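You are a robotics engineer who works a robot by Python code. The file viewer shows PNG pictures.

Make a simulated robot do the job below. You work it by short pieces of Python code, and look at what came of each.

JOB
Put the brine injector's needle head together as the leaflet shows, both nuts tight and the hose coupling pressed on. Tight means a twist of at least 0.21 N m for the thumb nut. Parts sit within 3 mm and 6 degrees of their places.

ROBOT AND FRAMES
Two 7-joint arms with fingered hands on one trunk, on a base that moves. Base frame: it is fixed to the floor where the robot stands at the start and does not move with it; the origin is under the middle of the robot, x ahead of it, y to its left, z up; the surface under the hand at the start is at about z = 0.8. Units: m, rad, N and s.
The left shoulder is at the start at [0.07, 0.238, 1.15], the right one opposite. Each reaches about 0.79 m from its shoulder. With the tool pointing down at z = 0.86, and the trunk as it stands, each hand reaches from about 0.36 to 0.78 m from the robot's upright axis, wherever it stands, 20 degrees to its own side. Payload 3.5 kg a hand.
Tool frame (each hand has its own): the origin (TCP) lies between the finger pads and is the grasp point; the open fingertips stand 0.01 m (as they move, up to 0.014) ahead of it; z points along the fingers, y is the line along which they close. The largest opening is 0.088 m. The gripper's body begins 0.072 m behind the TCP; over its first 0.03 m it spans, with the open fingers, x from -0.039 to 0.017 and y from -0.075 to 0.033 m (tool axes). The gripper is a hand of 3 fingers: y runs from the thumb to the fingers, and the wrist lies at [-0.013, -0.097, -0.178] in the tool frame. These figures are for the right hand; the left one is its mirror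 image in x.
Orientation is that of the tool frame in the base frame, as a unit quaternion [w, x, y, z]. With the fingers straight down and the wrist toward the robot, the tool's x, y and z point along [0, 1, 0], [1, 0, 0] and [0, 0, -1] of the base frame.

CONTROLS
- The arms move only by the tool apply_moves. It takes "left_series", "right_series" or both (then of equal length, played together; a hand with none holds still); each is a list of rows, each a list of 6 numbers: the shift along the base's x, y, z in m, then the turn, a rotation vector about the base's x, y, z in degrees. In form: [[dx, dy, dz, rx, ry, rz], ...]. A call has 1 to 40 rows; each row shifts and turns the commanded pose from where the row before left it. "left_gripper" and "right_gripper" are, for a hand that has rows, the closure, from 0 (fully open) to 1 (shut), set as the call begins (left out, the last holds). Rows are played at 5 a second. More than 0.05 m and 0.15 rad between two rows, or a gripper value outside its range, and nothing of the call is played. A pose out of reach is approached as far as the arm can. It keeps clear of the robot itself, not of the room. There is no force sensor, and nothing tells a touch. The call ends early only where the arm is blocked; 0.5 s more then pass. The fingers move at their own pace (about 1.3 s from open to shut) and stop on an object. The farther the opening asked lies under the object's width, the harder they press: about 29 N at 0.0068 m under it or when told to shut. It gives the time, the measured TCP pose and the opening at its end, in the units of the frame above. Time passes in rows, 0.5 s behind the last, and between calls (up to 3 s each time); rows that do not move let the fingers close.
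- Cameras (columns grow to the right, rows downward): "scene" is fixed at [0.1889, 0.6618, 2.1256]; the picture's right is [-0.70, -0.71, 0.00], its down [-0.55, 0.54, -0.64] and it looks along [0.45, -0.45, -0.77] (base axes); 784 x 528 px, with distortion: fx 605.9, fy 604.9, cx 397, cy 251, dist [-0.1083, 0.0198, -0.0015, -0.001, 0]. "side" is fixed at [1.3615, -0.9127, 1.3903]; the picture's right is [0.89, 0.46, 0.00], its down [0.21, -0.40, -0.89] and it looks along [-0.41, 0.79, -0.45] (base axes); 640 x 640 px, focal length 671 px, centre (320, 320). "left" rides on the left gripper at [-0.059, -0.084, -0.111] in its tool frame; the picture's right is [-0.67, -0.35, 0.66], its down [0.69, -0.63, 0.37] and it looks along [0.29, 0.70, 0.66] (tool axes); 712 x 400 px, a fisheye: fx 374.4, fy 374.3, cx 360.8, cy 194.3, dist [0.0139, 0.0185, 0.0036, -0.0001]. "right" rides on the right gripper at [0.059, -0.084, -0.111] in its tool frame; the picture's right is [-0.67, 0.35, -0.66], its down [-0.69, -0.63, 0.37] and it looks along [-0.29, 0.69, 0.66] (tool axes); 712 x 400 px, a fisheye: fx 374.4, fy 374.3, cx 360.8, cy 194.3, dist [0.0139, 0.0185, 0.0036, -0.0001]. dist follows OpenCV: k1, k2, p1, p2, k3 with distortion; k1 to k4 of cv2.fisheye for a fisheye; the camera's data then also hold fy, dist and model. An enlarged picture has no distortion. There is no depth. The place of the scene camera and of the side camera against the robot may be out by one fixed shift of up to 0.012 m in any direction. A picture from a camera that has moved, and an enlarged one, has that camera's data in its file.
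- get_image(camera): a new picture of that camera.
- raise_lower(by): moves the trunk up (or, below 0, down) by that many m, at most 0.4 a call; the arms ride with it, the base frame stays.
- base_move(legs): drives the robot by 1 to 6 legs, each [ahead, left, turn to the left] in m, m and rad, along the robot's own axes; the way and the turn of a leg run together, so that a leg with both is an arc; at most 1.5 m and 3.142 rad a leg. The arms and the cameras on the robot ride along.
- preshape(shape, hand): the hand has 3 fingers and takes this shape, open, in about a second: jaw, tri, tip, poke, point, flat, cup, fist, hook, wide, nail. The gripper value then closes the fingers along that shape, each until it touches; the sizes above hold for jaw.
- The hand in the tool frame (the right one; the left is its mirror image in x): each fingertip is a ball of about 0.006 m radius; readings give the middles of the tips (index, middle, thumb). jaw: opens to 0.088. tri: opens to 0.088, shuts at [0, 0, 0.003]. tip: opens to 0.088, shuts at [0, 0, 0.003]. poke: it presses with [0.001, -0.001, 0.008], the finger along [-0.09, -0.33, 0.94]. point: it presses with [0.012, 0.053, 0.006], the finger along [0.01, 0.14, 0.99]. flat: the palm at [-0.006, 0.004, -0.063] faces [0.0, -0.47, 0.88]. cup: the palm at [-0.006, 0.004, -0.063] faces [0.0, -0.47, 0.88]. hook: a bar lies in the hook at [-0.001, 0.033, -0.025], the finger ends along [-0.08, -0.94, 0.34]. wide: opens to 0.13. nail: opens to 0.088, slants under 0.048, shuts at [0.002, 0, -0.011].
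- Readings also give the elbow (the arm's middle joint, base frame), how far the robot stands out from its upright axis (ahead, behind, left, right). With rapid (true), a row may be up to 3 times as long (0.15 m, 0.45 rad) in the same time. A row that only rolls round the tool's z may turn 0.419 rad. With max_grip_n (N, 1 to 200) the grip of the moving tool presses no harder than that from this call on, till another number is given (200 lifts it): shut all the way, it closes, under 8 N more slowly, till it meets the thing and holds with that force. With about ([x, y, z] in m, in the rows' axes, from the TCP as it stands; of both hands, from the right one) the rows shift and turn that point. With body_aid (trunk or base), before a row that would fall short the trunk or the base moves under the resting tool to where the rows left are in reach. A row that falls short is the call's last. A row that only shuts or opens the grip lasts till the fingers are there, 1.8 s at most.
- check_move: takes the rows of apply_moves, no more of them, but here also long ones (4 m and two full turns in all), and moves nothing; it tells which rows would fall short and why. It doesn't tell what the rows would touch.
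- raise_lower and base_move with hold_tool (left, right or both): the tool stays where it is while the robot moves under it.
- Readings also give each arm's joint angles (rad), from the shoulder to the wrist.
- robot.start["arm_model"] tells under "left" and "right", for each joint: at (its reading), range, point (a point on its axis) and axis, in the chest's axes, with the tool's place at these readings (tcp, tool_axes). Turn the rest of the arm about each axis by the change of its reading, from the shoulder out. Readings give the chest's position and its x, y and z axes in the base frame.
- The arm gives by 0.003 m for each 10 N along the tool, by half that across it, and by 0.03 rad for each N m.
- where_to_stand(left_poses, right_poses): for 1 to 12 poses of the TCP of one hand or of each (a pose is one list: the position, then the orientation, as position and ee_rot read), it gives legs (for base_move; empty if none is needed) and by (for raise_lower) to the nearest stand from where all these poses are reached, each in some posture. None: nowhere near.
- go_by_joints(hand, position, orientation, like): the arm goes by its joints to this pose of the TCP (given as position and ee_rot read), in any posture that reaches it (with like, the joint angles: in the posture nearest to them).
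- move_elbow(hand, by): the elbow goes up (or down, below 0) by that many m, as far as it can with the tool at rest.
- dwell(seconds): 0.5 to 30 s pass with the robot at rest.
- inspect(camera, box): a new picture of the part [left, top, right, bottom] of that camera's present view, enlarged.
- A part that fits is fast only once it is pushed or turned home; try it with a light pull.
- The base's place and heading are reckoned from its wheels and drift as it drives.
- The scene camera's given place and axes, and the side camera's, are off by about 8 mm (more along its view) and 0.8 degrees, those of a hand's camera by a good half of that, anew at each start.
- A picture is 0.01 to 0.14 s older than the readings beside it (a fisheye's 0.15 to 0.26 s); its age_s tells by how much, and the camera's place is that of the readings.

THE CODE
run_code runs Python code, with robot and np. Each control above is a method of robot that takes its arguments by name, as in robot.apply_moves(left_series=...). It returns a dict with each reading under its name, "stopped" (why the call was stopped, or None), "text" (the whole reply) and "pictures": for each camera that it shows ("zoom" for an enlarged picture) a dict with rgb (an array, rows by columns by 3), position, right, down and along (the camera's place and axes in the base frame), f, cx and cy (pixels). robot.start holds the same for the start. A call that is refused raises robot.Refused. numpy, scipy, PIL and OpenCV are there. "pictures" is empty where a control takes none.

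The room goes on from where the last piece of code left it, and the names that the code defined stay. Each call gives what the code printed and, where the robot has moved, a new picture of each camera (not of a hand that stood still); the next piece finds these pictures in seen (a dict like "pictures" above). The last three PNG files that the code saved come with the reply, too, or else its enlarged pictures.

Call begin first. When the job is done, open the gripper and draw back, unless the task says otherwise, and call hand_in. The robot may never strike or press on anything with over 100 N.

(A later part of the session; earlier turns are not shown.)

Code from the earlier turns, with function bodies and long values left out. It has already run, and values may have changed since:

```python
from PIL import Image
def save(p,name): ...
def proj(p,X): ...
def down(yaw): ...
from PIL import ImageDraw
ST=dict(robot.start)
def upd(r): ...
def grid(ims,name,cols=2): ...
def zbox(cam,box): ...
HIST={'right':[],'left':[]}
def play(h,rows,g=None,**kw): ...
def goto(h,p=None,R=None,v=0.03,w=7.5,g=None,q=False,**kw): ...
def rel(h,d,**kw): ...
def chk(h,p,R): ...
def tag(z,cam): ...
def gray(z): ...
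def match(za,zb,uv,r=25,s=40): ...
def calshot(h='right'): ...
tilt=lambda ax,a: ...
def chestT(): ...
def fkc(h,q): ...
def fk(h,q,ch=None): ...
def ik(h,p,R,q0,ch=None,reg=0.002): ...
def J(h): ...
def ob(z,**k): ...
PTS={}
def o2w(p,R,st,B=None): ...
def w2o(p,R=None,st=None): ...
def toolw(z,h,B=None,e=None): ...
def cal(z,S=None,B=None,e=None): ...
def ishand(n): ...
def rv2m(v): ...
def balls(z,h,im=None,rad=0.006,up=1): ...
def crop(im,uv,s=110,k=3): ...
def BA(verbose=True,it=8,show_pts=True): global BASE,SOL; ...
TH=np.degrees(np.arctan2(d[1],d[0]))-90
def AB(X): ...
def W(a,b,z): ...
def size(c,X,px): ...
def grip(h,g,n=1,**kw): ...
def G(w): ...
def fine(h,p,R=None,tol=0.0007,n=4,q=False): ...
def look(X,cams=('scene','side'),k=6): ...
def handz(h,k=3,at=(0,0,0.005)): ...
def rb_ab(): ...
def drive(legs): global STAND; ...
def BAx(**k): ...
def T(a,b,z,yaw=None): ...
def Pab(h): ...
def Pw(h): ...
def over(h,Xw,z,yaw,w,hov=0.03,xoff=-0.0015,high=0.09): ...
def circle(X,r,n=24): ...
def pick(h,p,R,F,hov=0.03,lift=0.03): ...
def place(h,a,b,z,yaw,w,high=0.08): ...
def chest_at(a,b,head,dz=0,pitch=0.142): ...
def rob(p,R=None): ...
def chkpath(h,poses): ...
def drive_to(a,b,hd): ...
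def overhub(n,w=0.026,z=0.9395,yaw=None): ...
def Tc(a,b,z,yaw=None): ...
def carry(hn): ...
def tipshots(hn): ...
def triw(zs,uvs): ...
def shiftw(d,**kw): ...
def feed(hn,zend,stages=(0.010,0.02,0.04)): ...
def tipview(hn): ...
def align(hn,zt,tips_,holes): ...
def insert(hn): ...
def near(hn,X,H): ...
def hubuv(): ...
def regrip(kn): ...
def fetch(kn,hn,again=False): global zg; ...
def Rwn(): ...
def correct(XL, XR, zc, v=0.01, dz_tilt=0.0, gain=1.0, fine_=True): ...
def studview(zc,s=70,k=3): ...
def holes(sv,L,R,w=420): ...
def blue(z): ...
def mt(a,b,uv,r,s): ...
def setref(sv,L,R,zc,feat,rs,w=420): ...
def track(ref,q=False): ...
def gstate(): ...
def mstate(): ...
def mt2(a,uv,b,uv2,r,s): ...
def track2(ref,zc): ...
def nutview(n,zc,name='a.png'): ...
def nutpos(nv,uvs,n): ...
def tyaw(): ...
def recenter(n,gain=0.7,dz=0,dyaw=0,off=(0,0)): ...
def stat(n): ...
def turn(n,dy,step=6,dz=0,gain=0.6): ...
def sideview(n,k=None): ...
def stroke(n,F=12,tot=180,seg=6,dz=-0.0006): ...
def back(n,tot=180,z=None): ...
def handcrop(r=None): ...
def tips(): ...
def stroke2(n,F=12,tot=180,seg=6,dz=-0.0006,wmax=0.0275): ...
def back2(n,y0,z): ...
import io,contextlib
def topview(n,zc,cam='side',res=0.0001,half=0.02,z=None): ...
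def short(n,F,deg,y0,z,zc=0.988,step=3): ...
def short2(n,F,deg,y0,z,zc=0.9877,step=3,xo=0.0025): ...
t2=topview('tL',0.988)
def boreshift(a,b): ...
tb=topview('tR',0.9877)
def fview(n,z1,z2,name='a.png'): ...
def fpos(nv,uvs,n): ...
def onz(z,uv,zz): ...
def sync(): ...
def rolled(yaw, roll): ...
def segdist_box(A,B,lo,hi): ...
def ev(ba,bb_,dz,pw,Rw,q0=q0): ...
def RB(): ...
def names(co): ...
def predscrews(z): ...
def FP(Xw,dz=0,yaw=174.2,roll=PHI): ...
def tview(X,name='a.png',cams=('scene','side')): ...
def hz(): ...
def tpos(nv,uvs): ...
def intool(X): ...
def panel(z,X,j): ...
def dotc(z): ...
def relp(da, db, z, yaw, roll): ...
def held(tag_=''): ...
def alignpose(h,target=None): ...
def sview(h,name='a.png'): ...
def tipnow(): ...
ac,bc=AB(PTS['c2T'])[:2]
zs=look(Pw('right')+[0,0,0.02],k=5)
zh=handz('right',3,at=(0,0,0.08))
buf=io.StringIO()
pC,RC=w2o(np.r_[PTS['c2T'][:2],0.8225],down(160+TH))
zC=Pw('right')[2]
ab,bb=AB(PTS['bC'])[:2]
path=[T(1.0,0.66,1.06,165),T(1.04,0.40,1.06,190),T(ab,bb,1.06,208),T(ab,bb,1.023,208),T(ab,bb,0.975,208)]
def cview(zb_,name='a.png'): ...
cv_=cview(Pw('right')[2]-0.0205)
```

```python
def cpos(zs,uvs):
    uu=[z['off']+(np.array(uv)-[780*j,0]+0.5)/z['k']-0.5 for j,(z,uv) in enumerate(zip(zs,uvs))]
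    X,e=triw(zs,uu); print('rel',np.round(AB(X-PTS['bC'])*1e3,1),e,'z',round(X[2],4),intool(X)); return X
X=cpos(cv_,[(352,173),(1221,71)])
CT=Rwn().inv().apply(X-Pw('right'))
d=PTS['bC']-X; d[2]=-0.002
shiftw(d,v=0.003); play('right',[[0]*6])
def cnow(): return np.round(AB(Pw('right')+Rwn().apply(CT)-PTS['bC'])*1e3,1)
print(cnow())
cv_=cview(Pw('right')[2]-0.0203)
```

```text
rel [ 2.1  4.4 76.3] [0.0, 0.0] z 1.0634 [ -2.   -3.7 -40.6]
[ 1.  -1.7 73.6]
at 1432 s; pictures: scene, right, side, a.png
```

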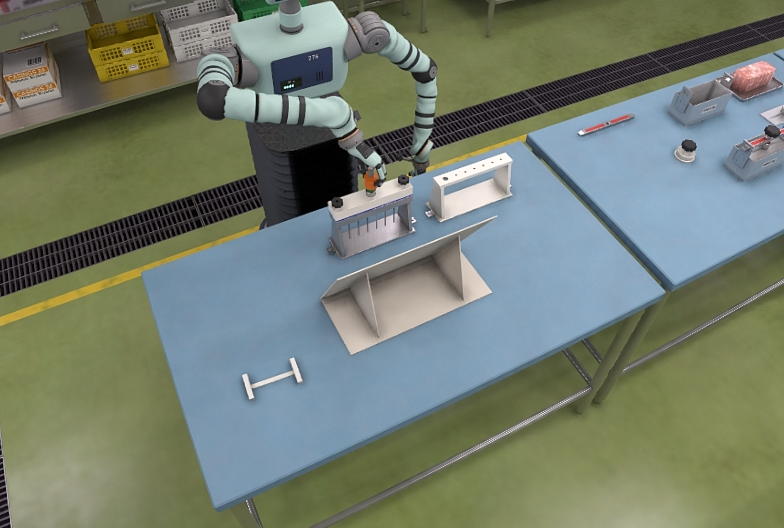

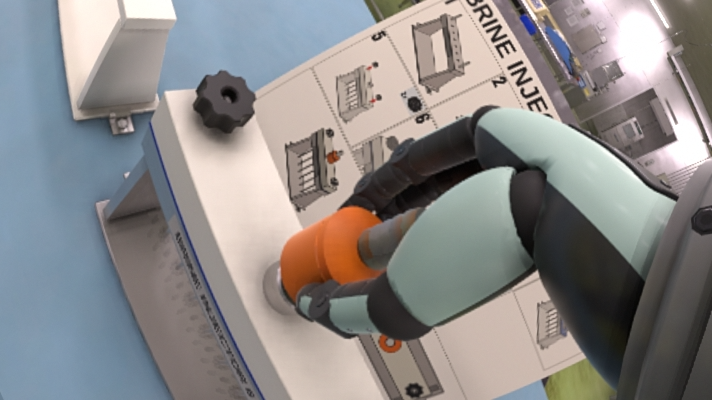

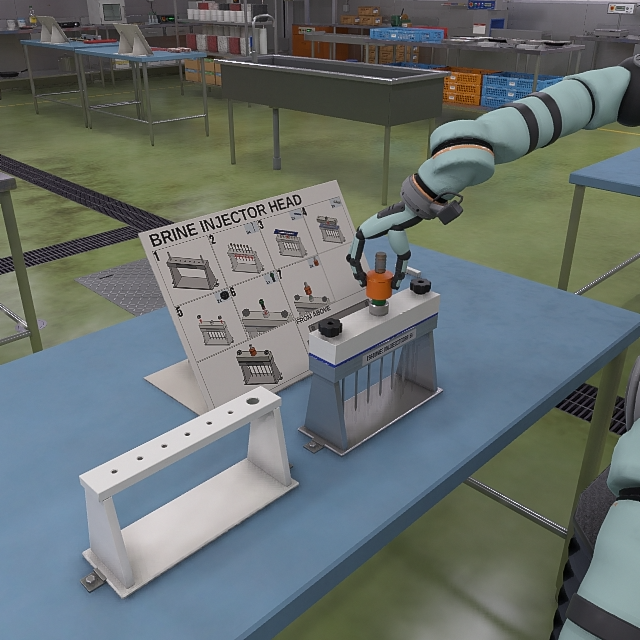

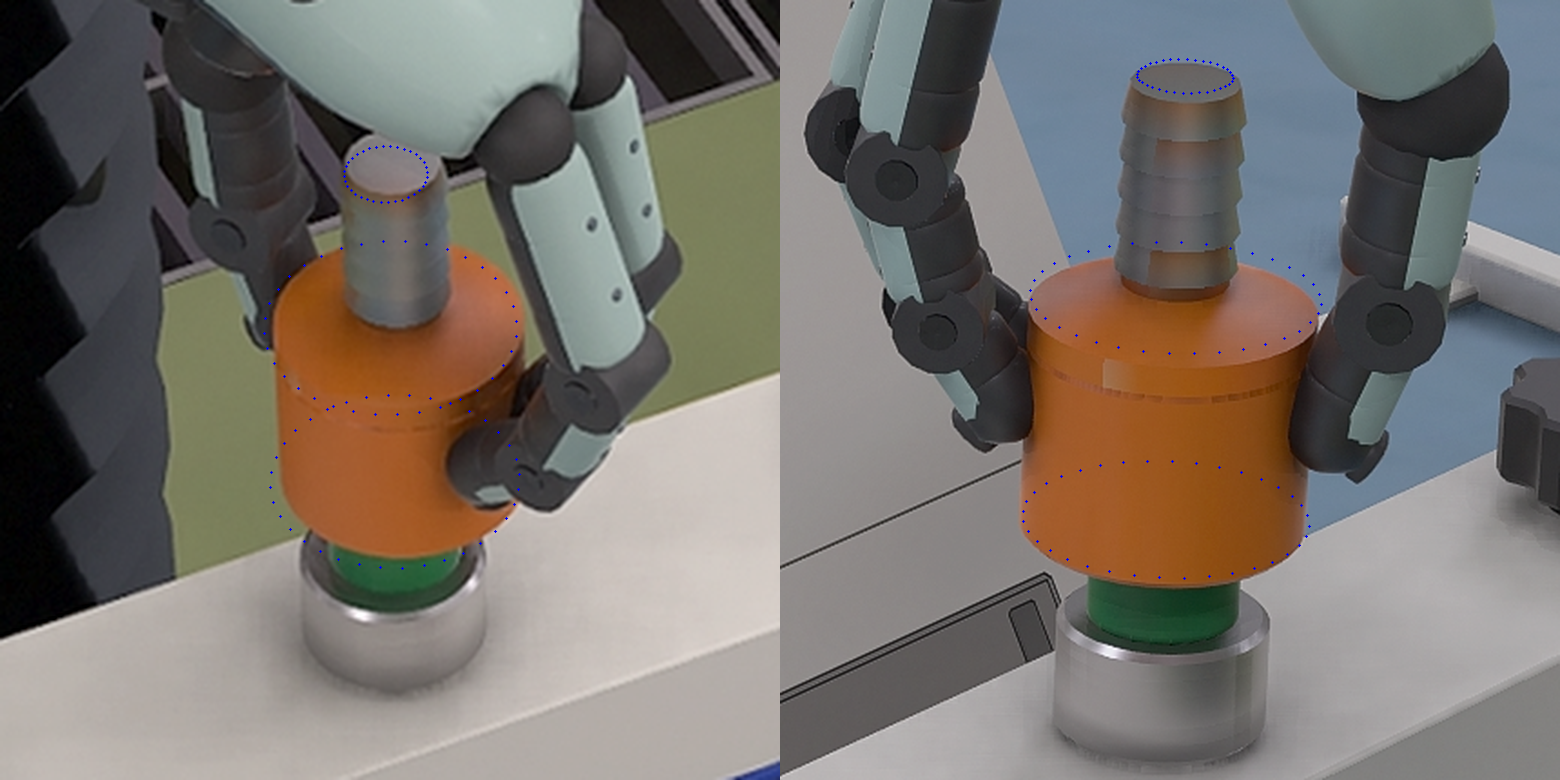

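```python
shiftw(W(-0.0009,0.0019,-0.003)-W(0,0,0),v=0.003); print(cnow())
def godown(ztop,tol=0.6,n=3):
    e=cnow(); shiftw(W(-e[0]*0.6e-3,-e[1]*0.6e-3,(ztop-e[2])*1e-3)-W(0,0,0),v=0.002); print(cnow())
    for i in range(n):
        e=cnow()
        if np.abs(e[:2]).max()<tol: break
        shiftw(W(-e[0]*0.6e-3,-e[1]*0.6e-3,0)-W(0,0,0),v=0.002); print(cnow())
godown(64.0)
cv_=cview(Pw('right')[2]-0.0203)
```

```text
[-0.6  1.3 71.5]
[-0.6  0.6 63.4]
[ 0.5 -0.2 64. ]
at 1435 s; pictures: scene, right, side, a.png
```

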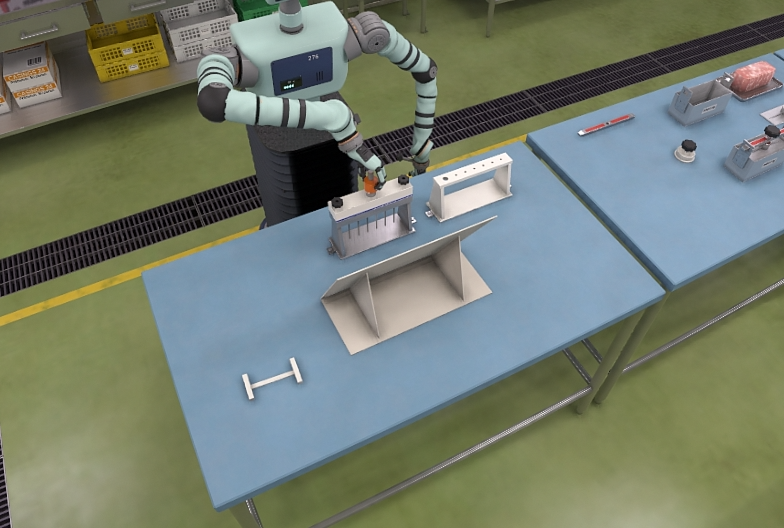

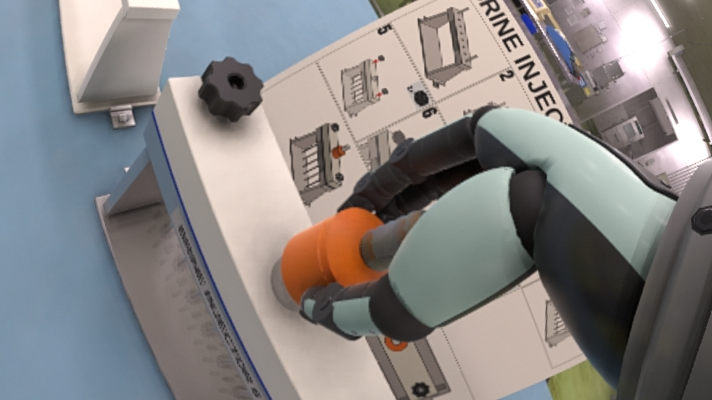

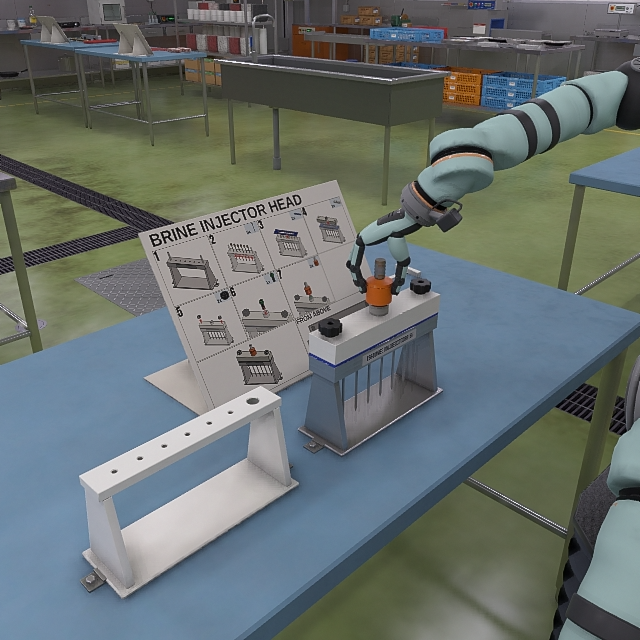

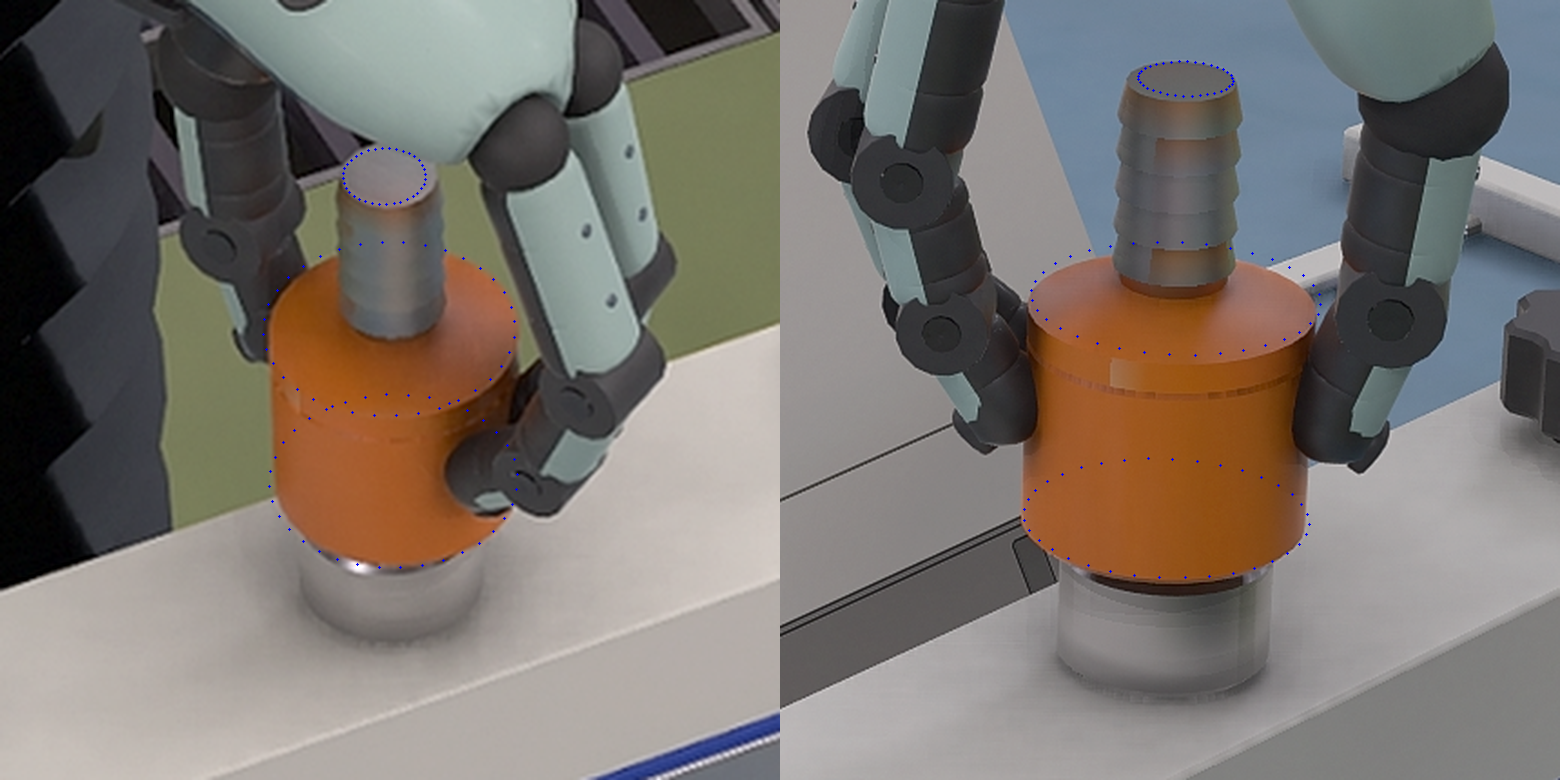

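```python
sync(); z0c=cnow()[2]; cum=0
for i in range(9):
    e=cnow(); shiftw(W((0.5-e[0])*0.3e-3,(0.0-e[1])*0.3e-3,-0.002)-W(0,0,0),v=0.002); cum+=2
    e=cnow(); lag=e[2]-(z0c-cum); print(e,'lag %.1f'%lag,ST['right_width'])
    if lag>2.5: break
cv_=cview(Pw('right')[2]-0.0203)
```

```text
[ 0.   0.4 62.1] lag 0.1 0.0277
[ 1.6 -0.  60.7] lag 0.7 0.0271
[ 0.9  0.5 59. ] lag 1.0 0.0258
[ 0.6 -0.3 54.8] lag -1.2 0.0245
[ 0.8 -0.4 54.9] lag 0.9 0.0245
[ 1.4  0.  51.5] lag -0.5 0.0245
[-0.2  0.1 50.3] lag 0.3 0.0244
[ 0.8  0.7 47.2] lag -0.8 0.0245
[-0.2 -0.8 46. ] lag 0.0 0.0228
at 1441 s; pictures: scene, right, side, a.png
```

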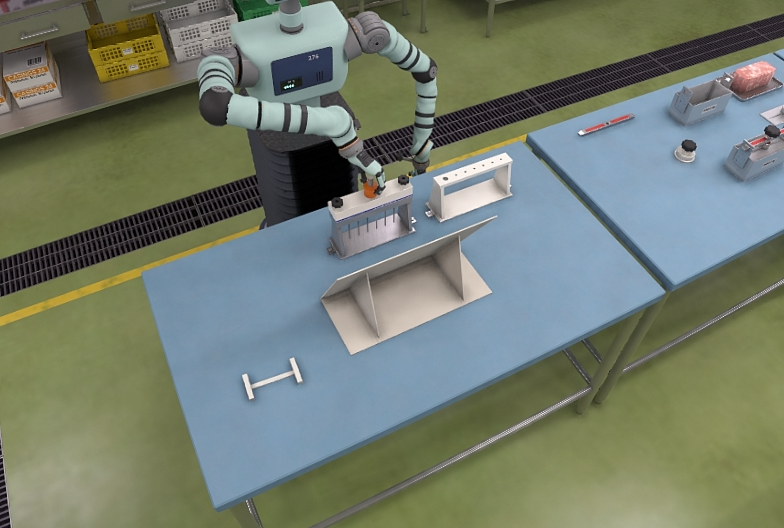

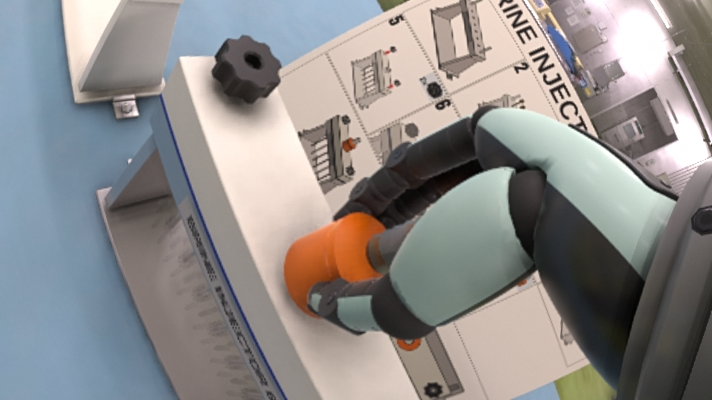

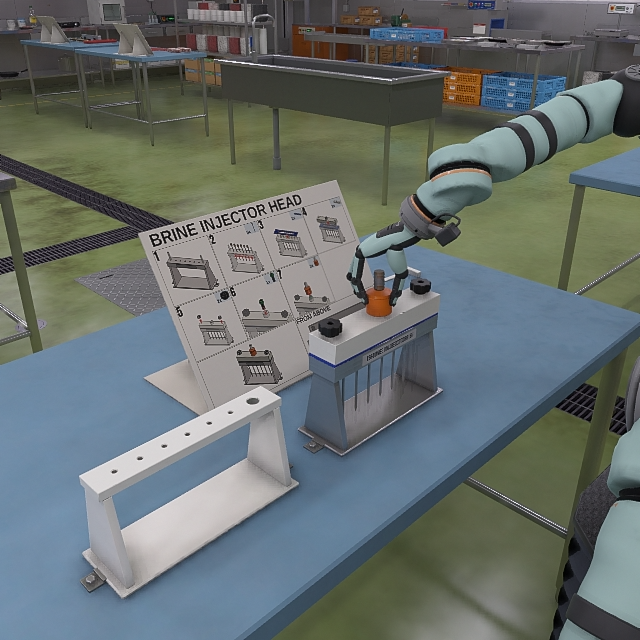

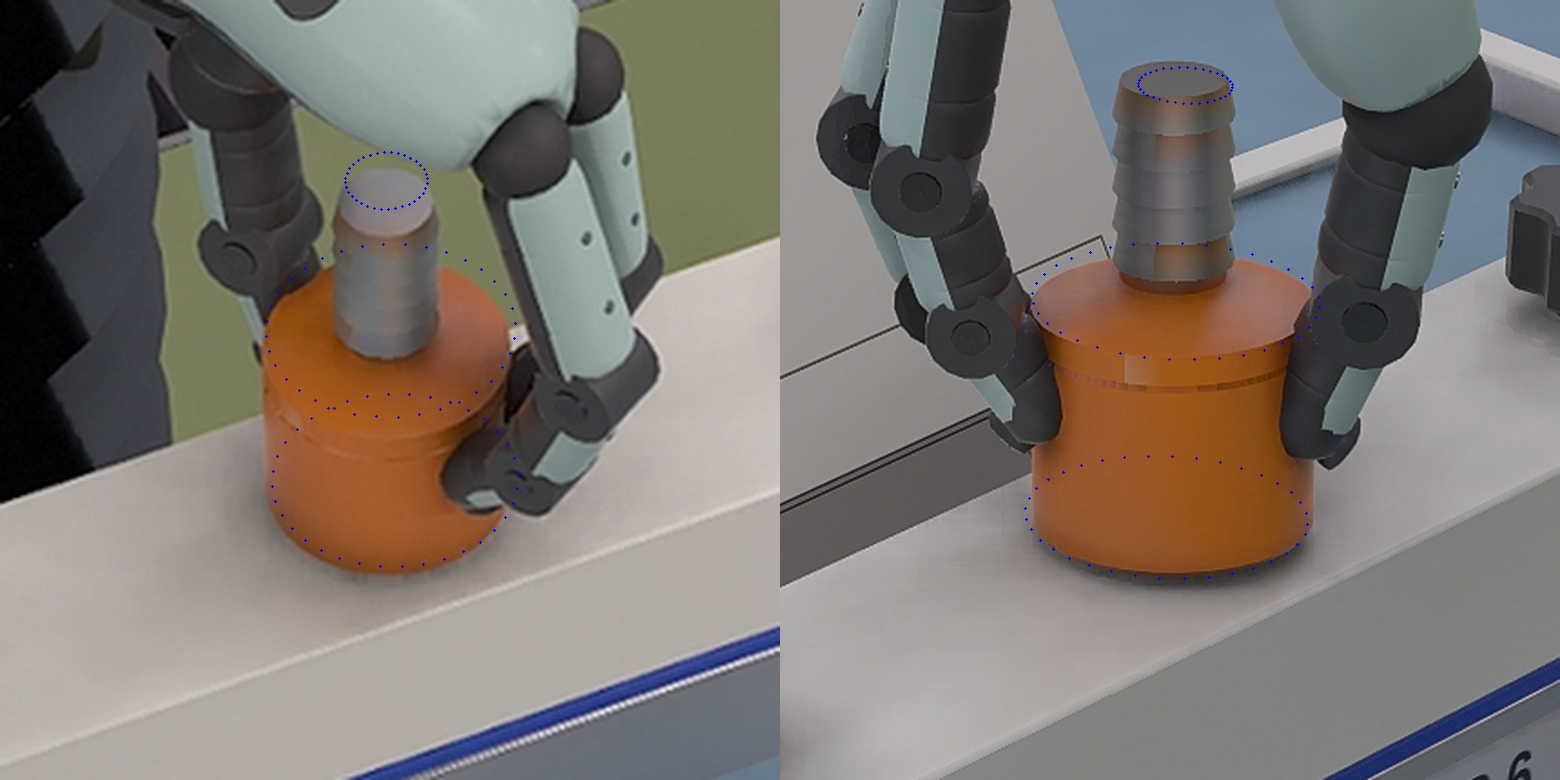

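```python
def barbtop():
    z=look(np.r_[PTS['bC'][:2],1.005],('side',))[0]; a=np.asarray(z['rgb']).astype(int)
    m=(a[...,0]>1.5*a[...,2])&(a[...,0]>1.35*a[...,1])&(a[...,0]>70)
    c=cal(z); u0=proj(c,np.r_[PTS['bC'][:2],0.972]); col=int(u0[0]); vs=np.where(m[:,col-6:col+7].mean(1)>0.5)[0]; v=vs.max()+0.5
    dirc=np.array(c['position'])-PTS['bC']; dirc[2]=0; dirc/=np.linalg.norm(dirc)
    f=lambda zz: proj(c,np.r_[PTS['bC'][:2],zz]+dirc*0.0182)[1]
    return round(0.97+0.01*(v-f(0.97))/(f(0.98)-f(0.97)),4)
print('rim z',barbtop())
for i in range(5):
    e=cnow(); shiftw(W((0.8-e[0])*0.3e-3,(-0.5-e[1])*0.3e-3,-0.002)-W(0,0,0),v=0.002); cum+=2
    e=cnow(); lag=e[2]-(z0c-cum); print(e,'lag %.1f'%lag,ST['right_width'],'rim z',barbtop(),ST['right_fingertips'])
    if lag>5.5: break
cv_=cview(0.971)
```

```text
rim z 0.9729
[ 0.1 -0.5 45.5] lag 1.5 0.021 rim z 0.9716 [[0.0072, 0.0127, 0.0032], [-0.0077, 0.016, 0.0036], [0.0007, -0.0207, 0.0031]]
[ 2.1 -1.6 44.7] lag 2.7 0.0206 rim z 0.9716 [[0.0086, 0.0123, 0.0031], [-0.0071, 0.0176, 0.0032], [-0.0012, -0.0208, 0.0018]]
[ 2.7 -1.3 44.3] lag 4.3 0.0195 rim z 0.9716 [[0.0082, 0.0104, 0.003], [-0.0078, 0.017, 0.004], [-0.0008, -0.0194, 0.0014]]
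[ 1.8 -1.5 42.8] lag 4.8 0.0196 rim z 0.9716 [[0.0082, 0.0104, 0.003], [-0.0078, 0.017, 0.004], [-0.0008, -0.0194, 0.0014]]
[ 2.6 -2.  40.8] lag 4.8 0.0195 rim z 0.9716 [[0.0082, 0.0104, 0.003], [-0.0078, 0.017, 0.004], [-0.0011, -0.0203, 0.002]]
at 1445 s; pictures: scene, right, side, a.png
```

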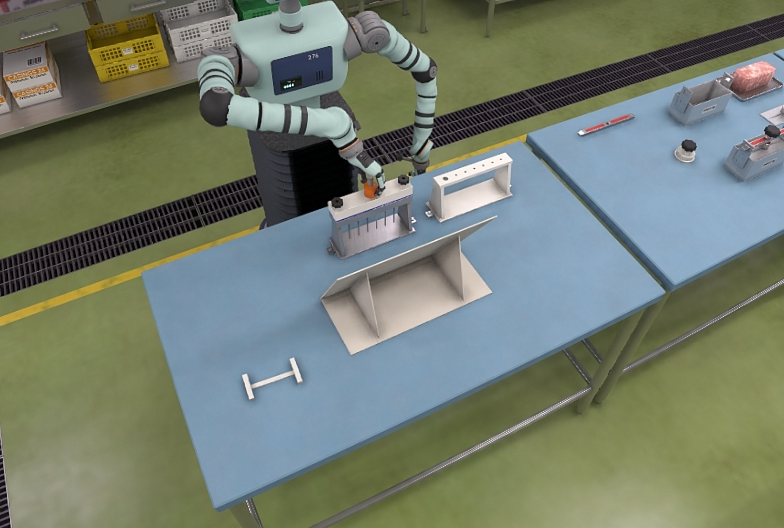

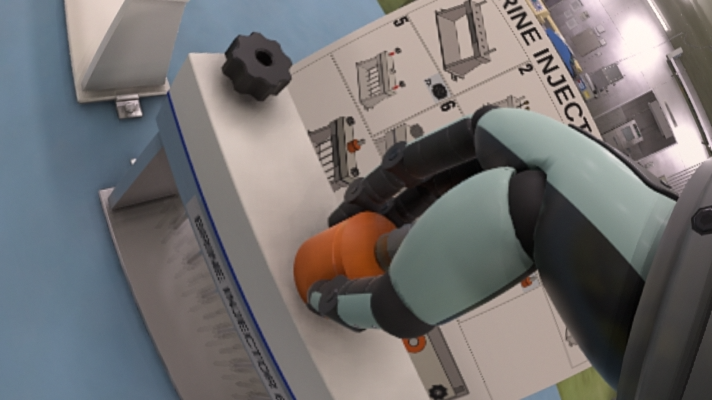

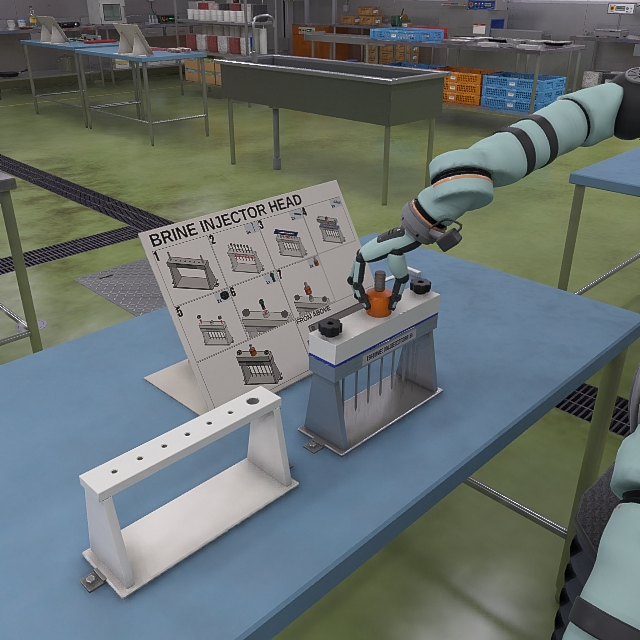

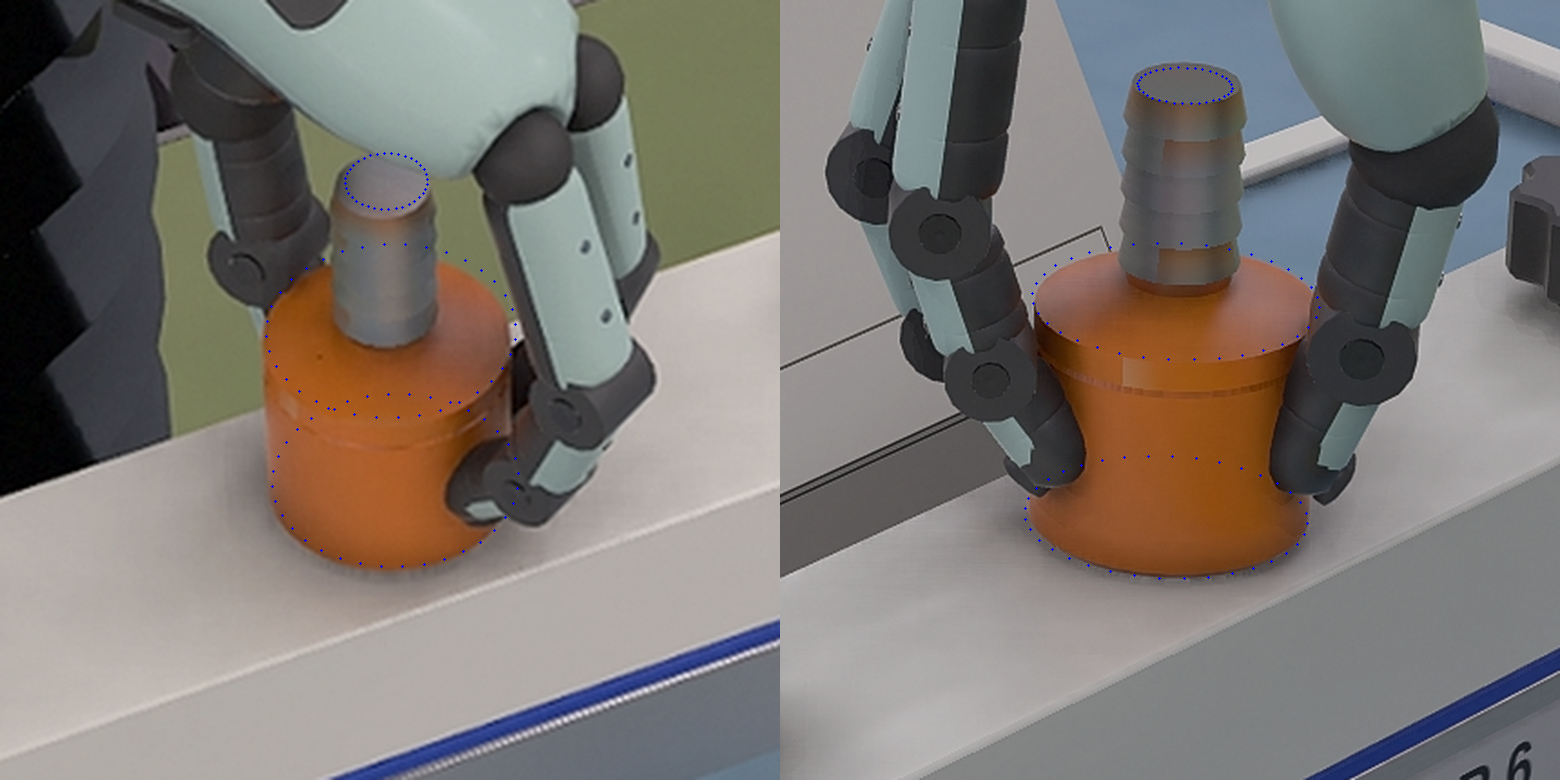

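```python
grip('right',G(0.062),2); sync(); print('free: rim',barbtop(),Pab('right'))
p,R=T(ab,bb,0.9905,208); fine('right',p,R,tol=0.001)
grip('right',1.0,4,max_grip_n=4); print('rim',barbtop(),Pab('right'))
sync(); zs0=Pw('right')[2]
for i in range(3):
    rel('right',[0,0,0.002],v=0.001,q=True); print('cmd +%d'%(2*i+2),'hand +%.1f'%((Pw('right')[2]-zs0)*1e3),'rim',barbtop(),ST['right_width'])
cv_=cview(0.971)
```

```text
right g 0.2954545454545454 w 0.0597 [[0.0077, 0.0365, 0.0035], [-0.0075, 0.0369, 0.0018], [-0.0004, -0.038, 0.0022]]
free: rim 0.9713 [1.0385 0.2093 0.9819]
fine right [-0.   0.3  0. ] iters 3
right g 1.0 w 0.0308 [[0.0069, 0.0204, 0.0032], [-0.0087, 0.0222, 0.0032], [0.0, -0.0218, 0.002]]
rim 0.9713 [1.042  0.2127 0.9905]
cmd +2 hand +1.9 rim 0.9713 0.0307
cmd +4 hand +4.1 rim 0.9713 0.0306
cmd +6 hand +4.2 rim 0.9713 0.0306
at 1453 s; pictures: scene, right, side, a.png
```

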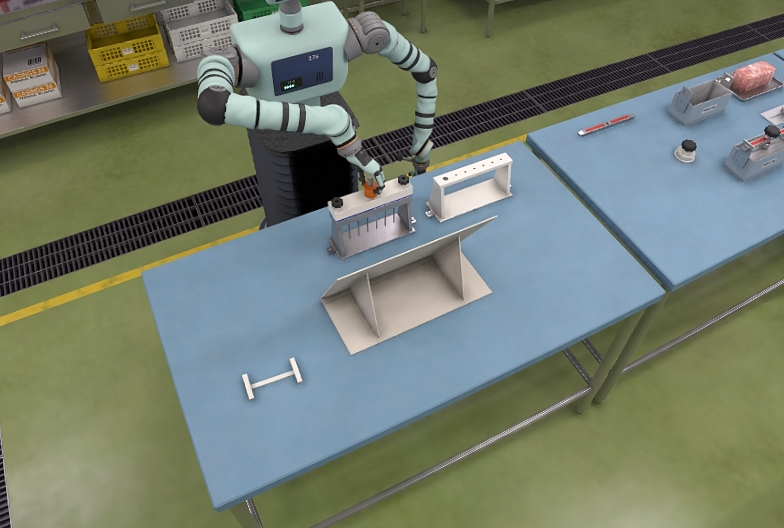

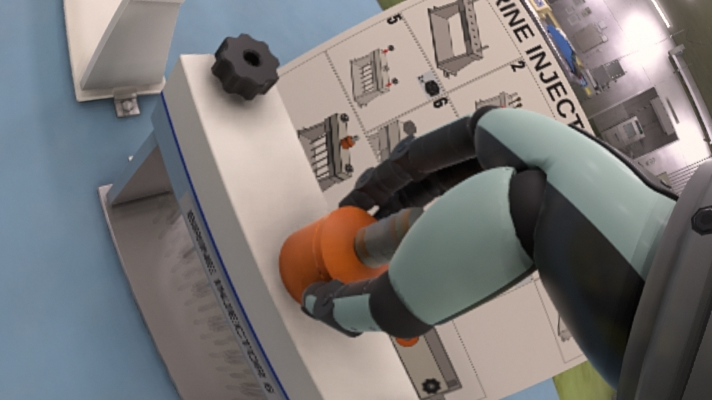

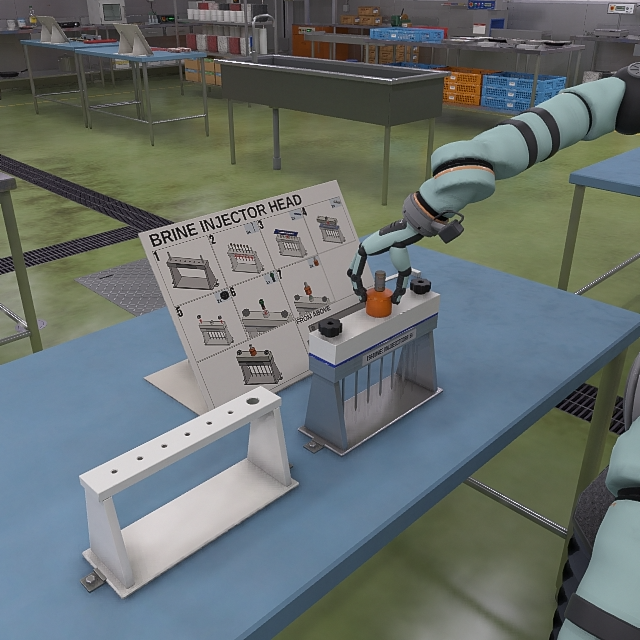

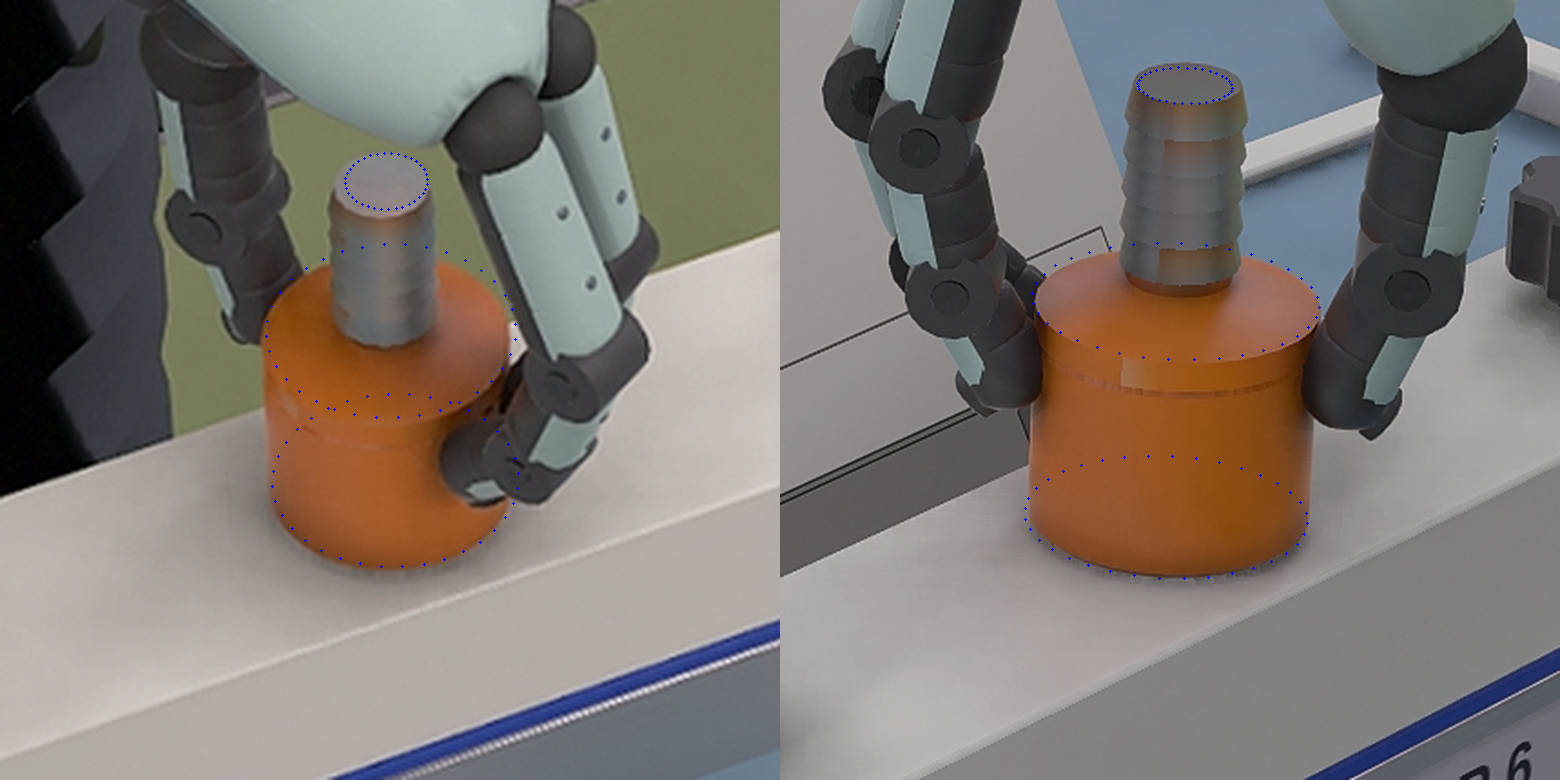

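```python
grip('right',G(0.058),2); sync()
p,R=T(ab,bb,1.018,208); goto('right',p,R,v=0.008,q=True); fine('right',p,R,tol=0.001)
grip('right',G(0.017),2,max_grip_n=20); sync(); zs0=Pw('right')[2]; cum=0
for i in range(10):
    play('right',[list(recenter('bC',0.3,dz=-0.002))+[0,0,0]]); cum+=2
    if not HIST['right']: print('resynced'); break
    lag=(Pw('right')[2]-zs0)*1e3+cum; print('z %.4f lag %.1f'%(Pw('right')[2],lag),'rim',barbtop(),ST['right_width'],np.round(np.array(ST['right_fingertips'])[:,2]*1e3,1))
    if lag>6: break
cv_=cview(0.971)
```

```text
right g 0.34090909090909083 w 0.0599 [[0.0085, 0.035, 0.0049], [-0.0078, 0.0355, 0.003], [0.0003, -0.035, 0.0031]]
fine right [-0.4 -0.7  0.1] iters 2
right g 0.8068181818181818 w 0.0158 [[0.0074, 0.0145, 0.0043], [-0.007, 0.0136, 0.0032], [0.0002, -0.0157, 0.0025]]
z 1.0168 lag 2.0 rim 0.9713 0.0161 [3.6 3.2 2.5]
z 1.0139 lag 1.1 rim 0.9713 0.0161 [3.6 3.2 2.5]
z 1.0126 lag 1.8 rim 0.9713 0.0161 [3.6 3.2 2.5]
z 1.0109 lag 2.1 rim 0.9713 0.017 [3.6 3.7 2.5]
z 1.0109 lag 4.1 rim 0.9713 0.0166 [3.6 3.2 2.5]
z 1.0120 lag 7.2 rim 0.9713 0.0168 [3.6 3.2 2.5]
at 1462 s; pictures: scene, right, side, a.png
```

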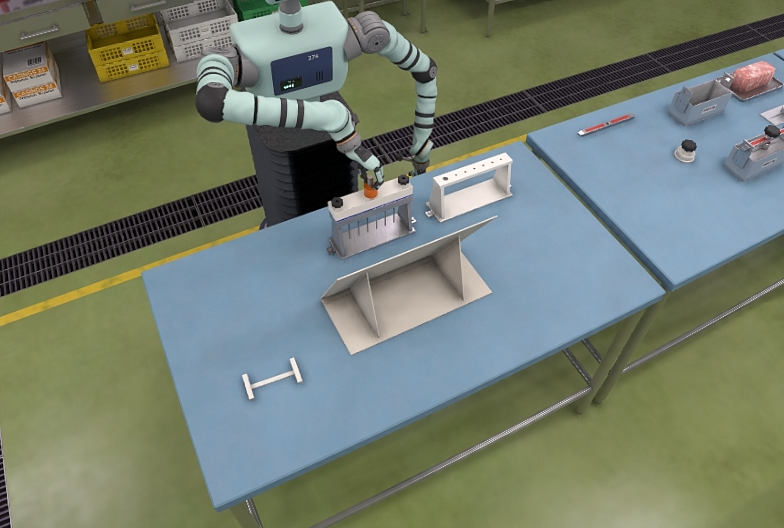

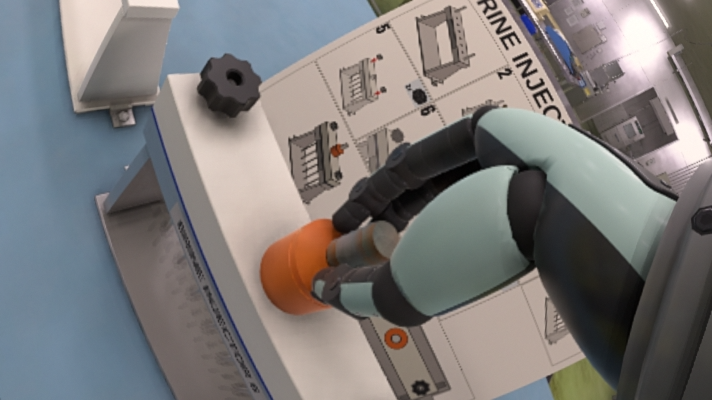

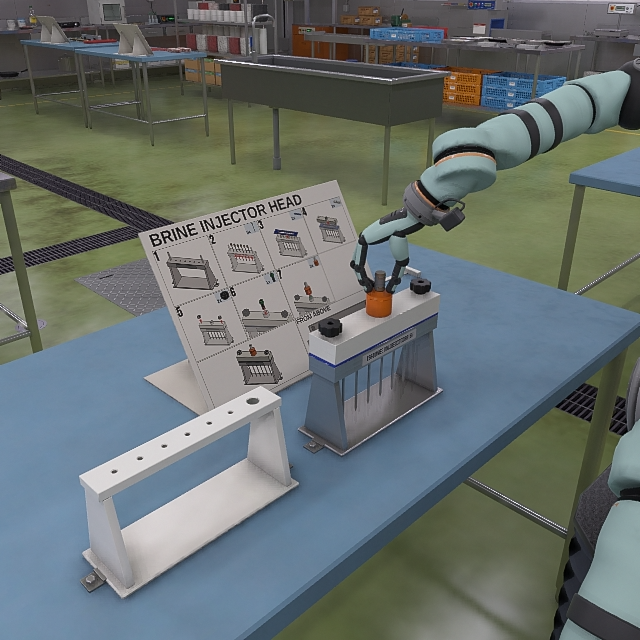

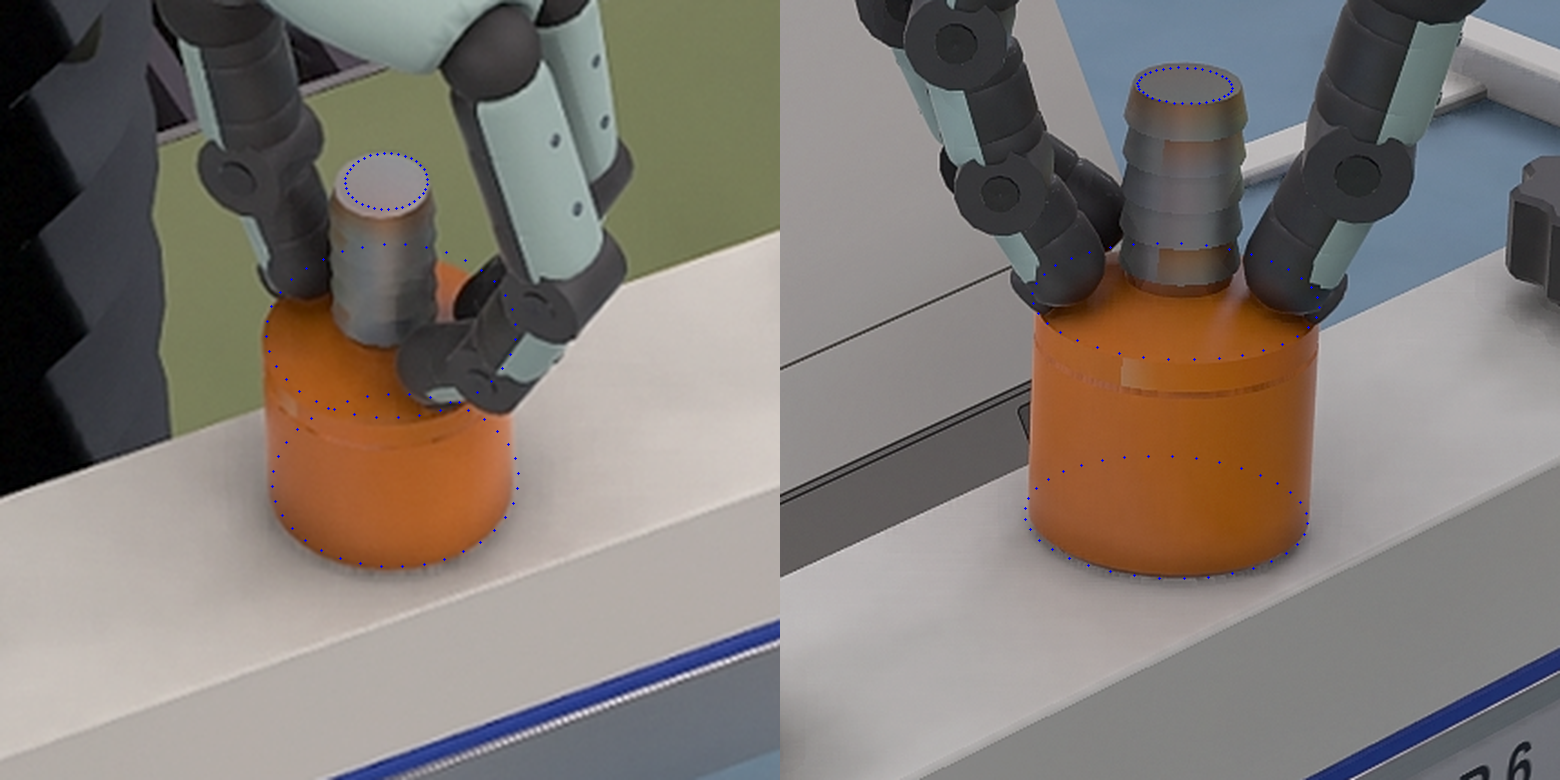

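```python
rel('right',[0,0,0.011],v=0.003,q=True); grip('right',G(0.06),1,max_grip_n=200); sync()
rel('right',[0,0,0.07],v=0.015,q=True)
path=[T(1.10,0.45,1.10,190),T(1.15,0.60,1.08,170)]
print(chkpath('right',path))
for pp in path: goto('right',*pp,v=0.025,g=0.0,q=True)
upd(robot.dwell(seconds=3))
z1=zbox('side',[285,260,465,460]); z2=zbox('scene',[315,165,430,265])
grid([Image.fromarray(np.asarray(z['rgb']).astype('uint8')) for z in (z1,z2)],'a.png',2)
grid([t2,topview('tL',0.988),tb,topview('tR',0.9877)],'b.png',4)
print('rim',barbtop(),ST['right_width'],Pab('right'))
```

```text
right g 0.3181818181818181 w 0.0608 [[0.0069, 0.0344, 0.0049], [-0.0077, 0.0359, 0.0036], [-0.0003, -0.0367, 0.0032]]
every row is in reach
right fingertips at the last pose, as now bent (base frame): [[1.283, 0.226, 1.078], [1.289, 0.239, 1.077], [1.351, 0.2, 1.078]]
rim 0.9713 0.0825 [1.1475 0.6003 1.0797]
at 1473 s; pictures: scene, right, side, a.png, b.png
```

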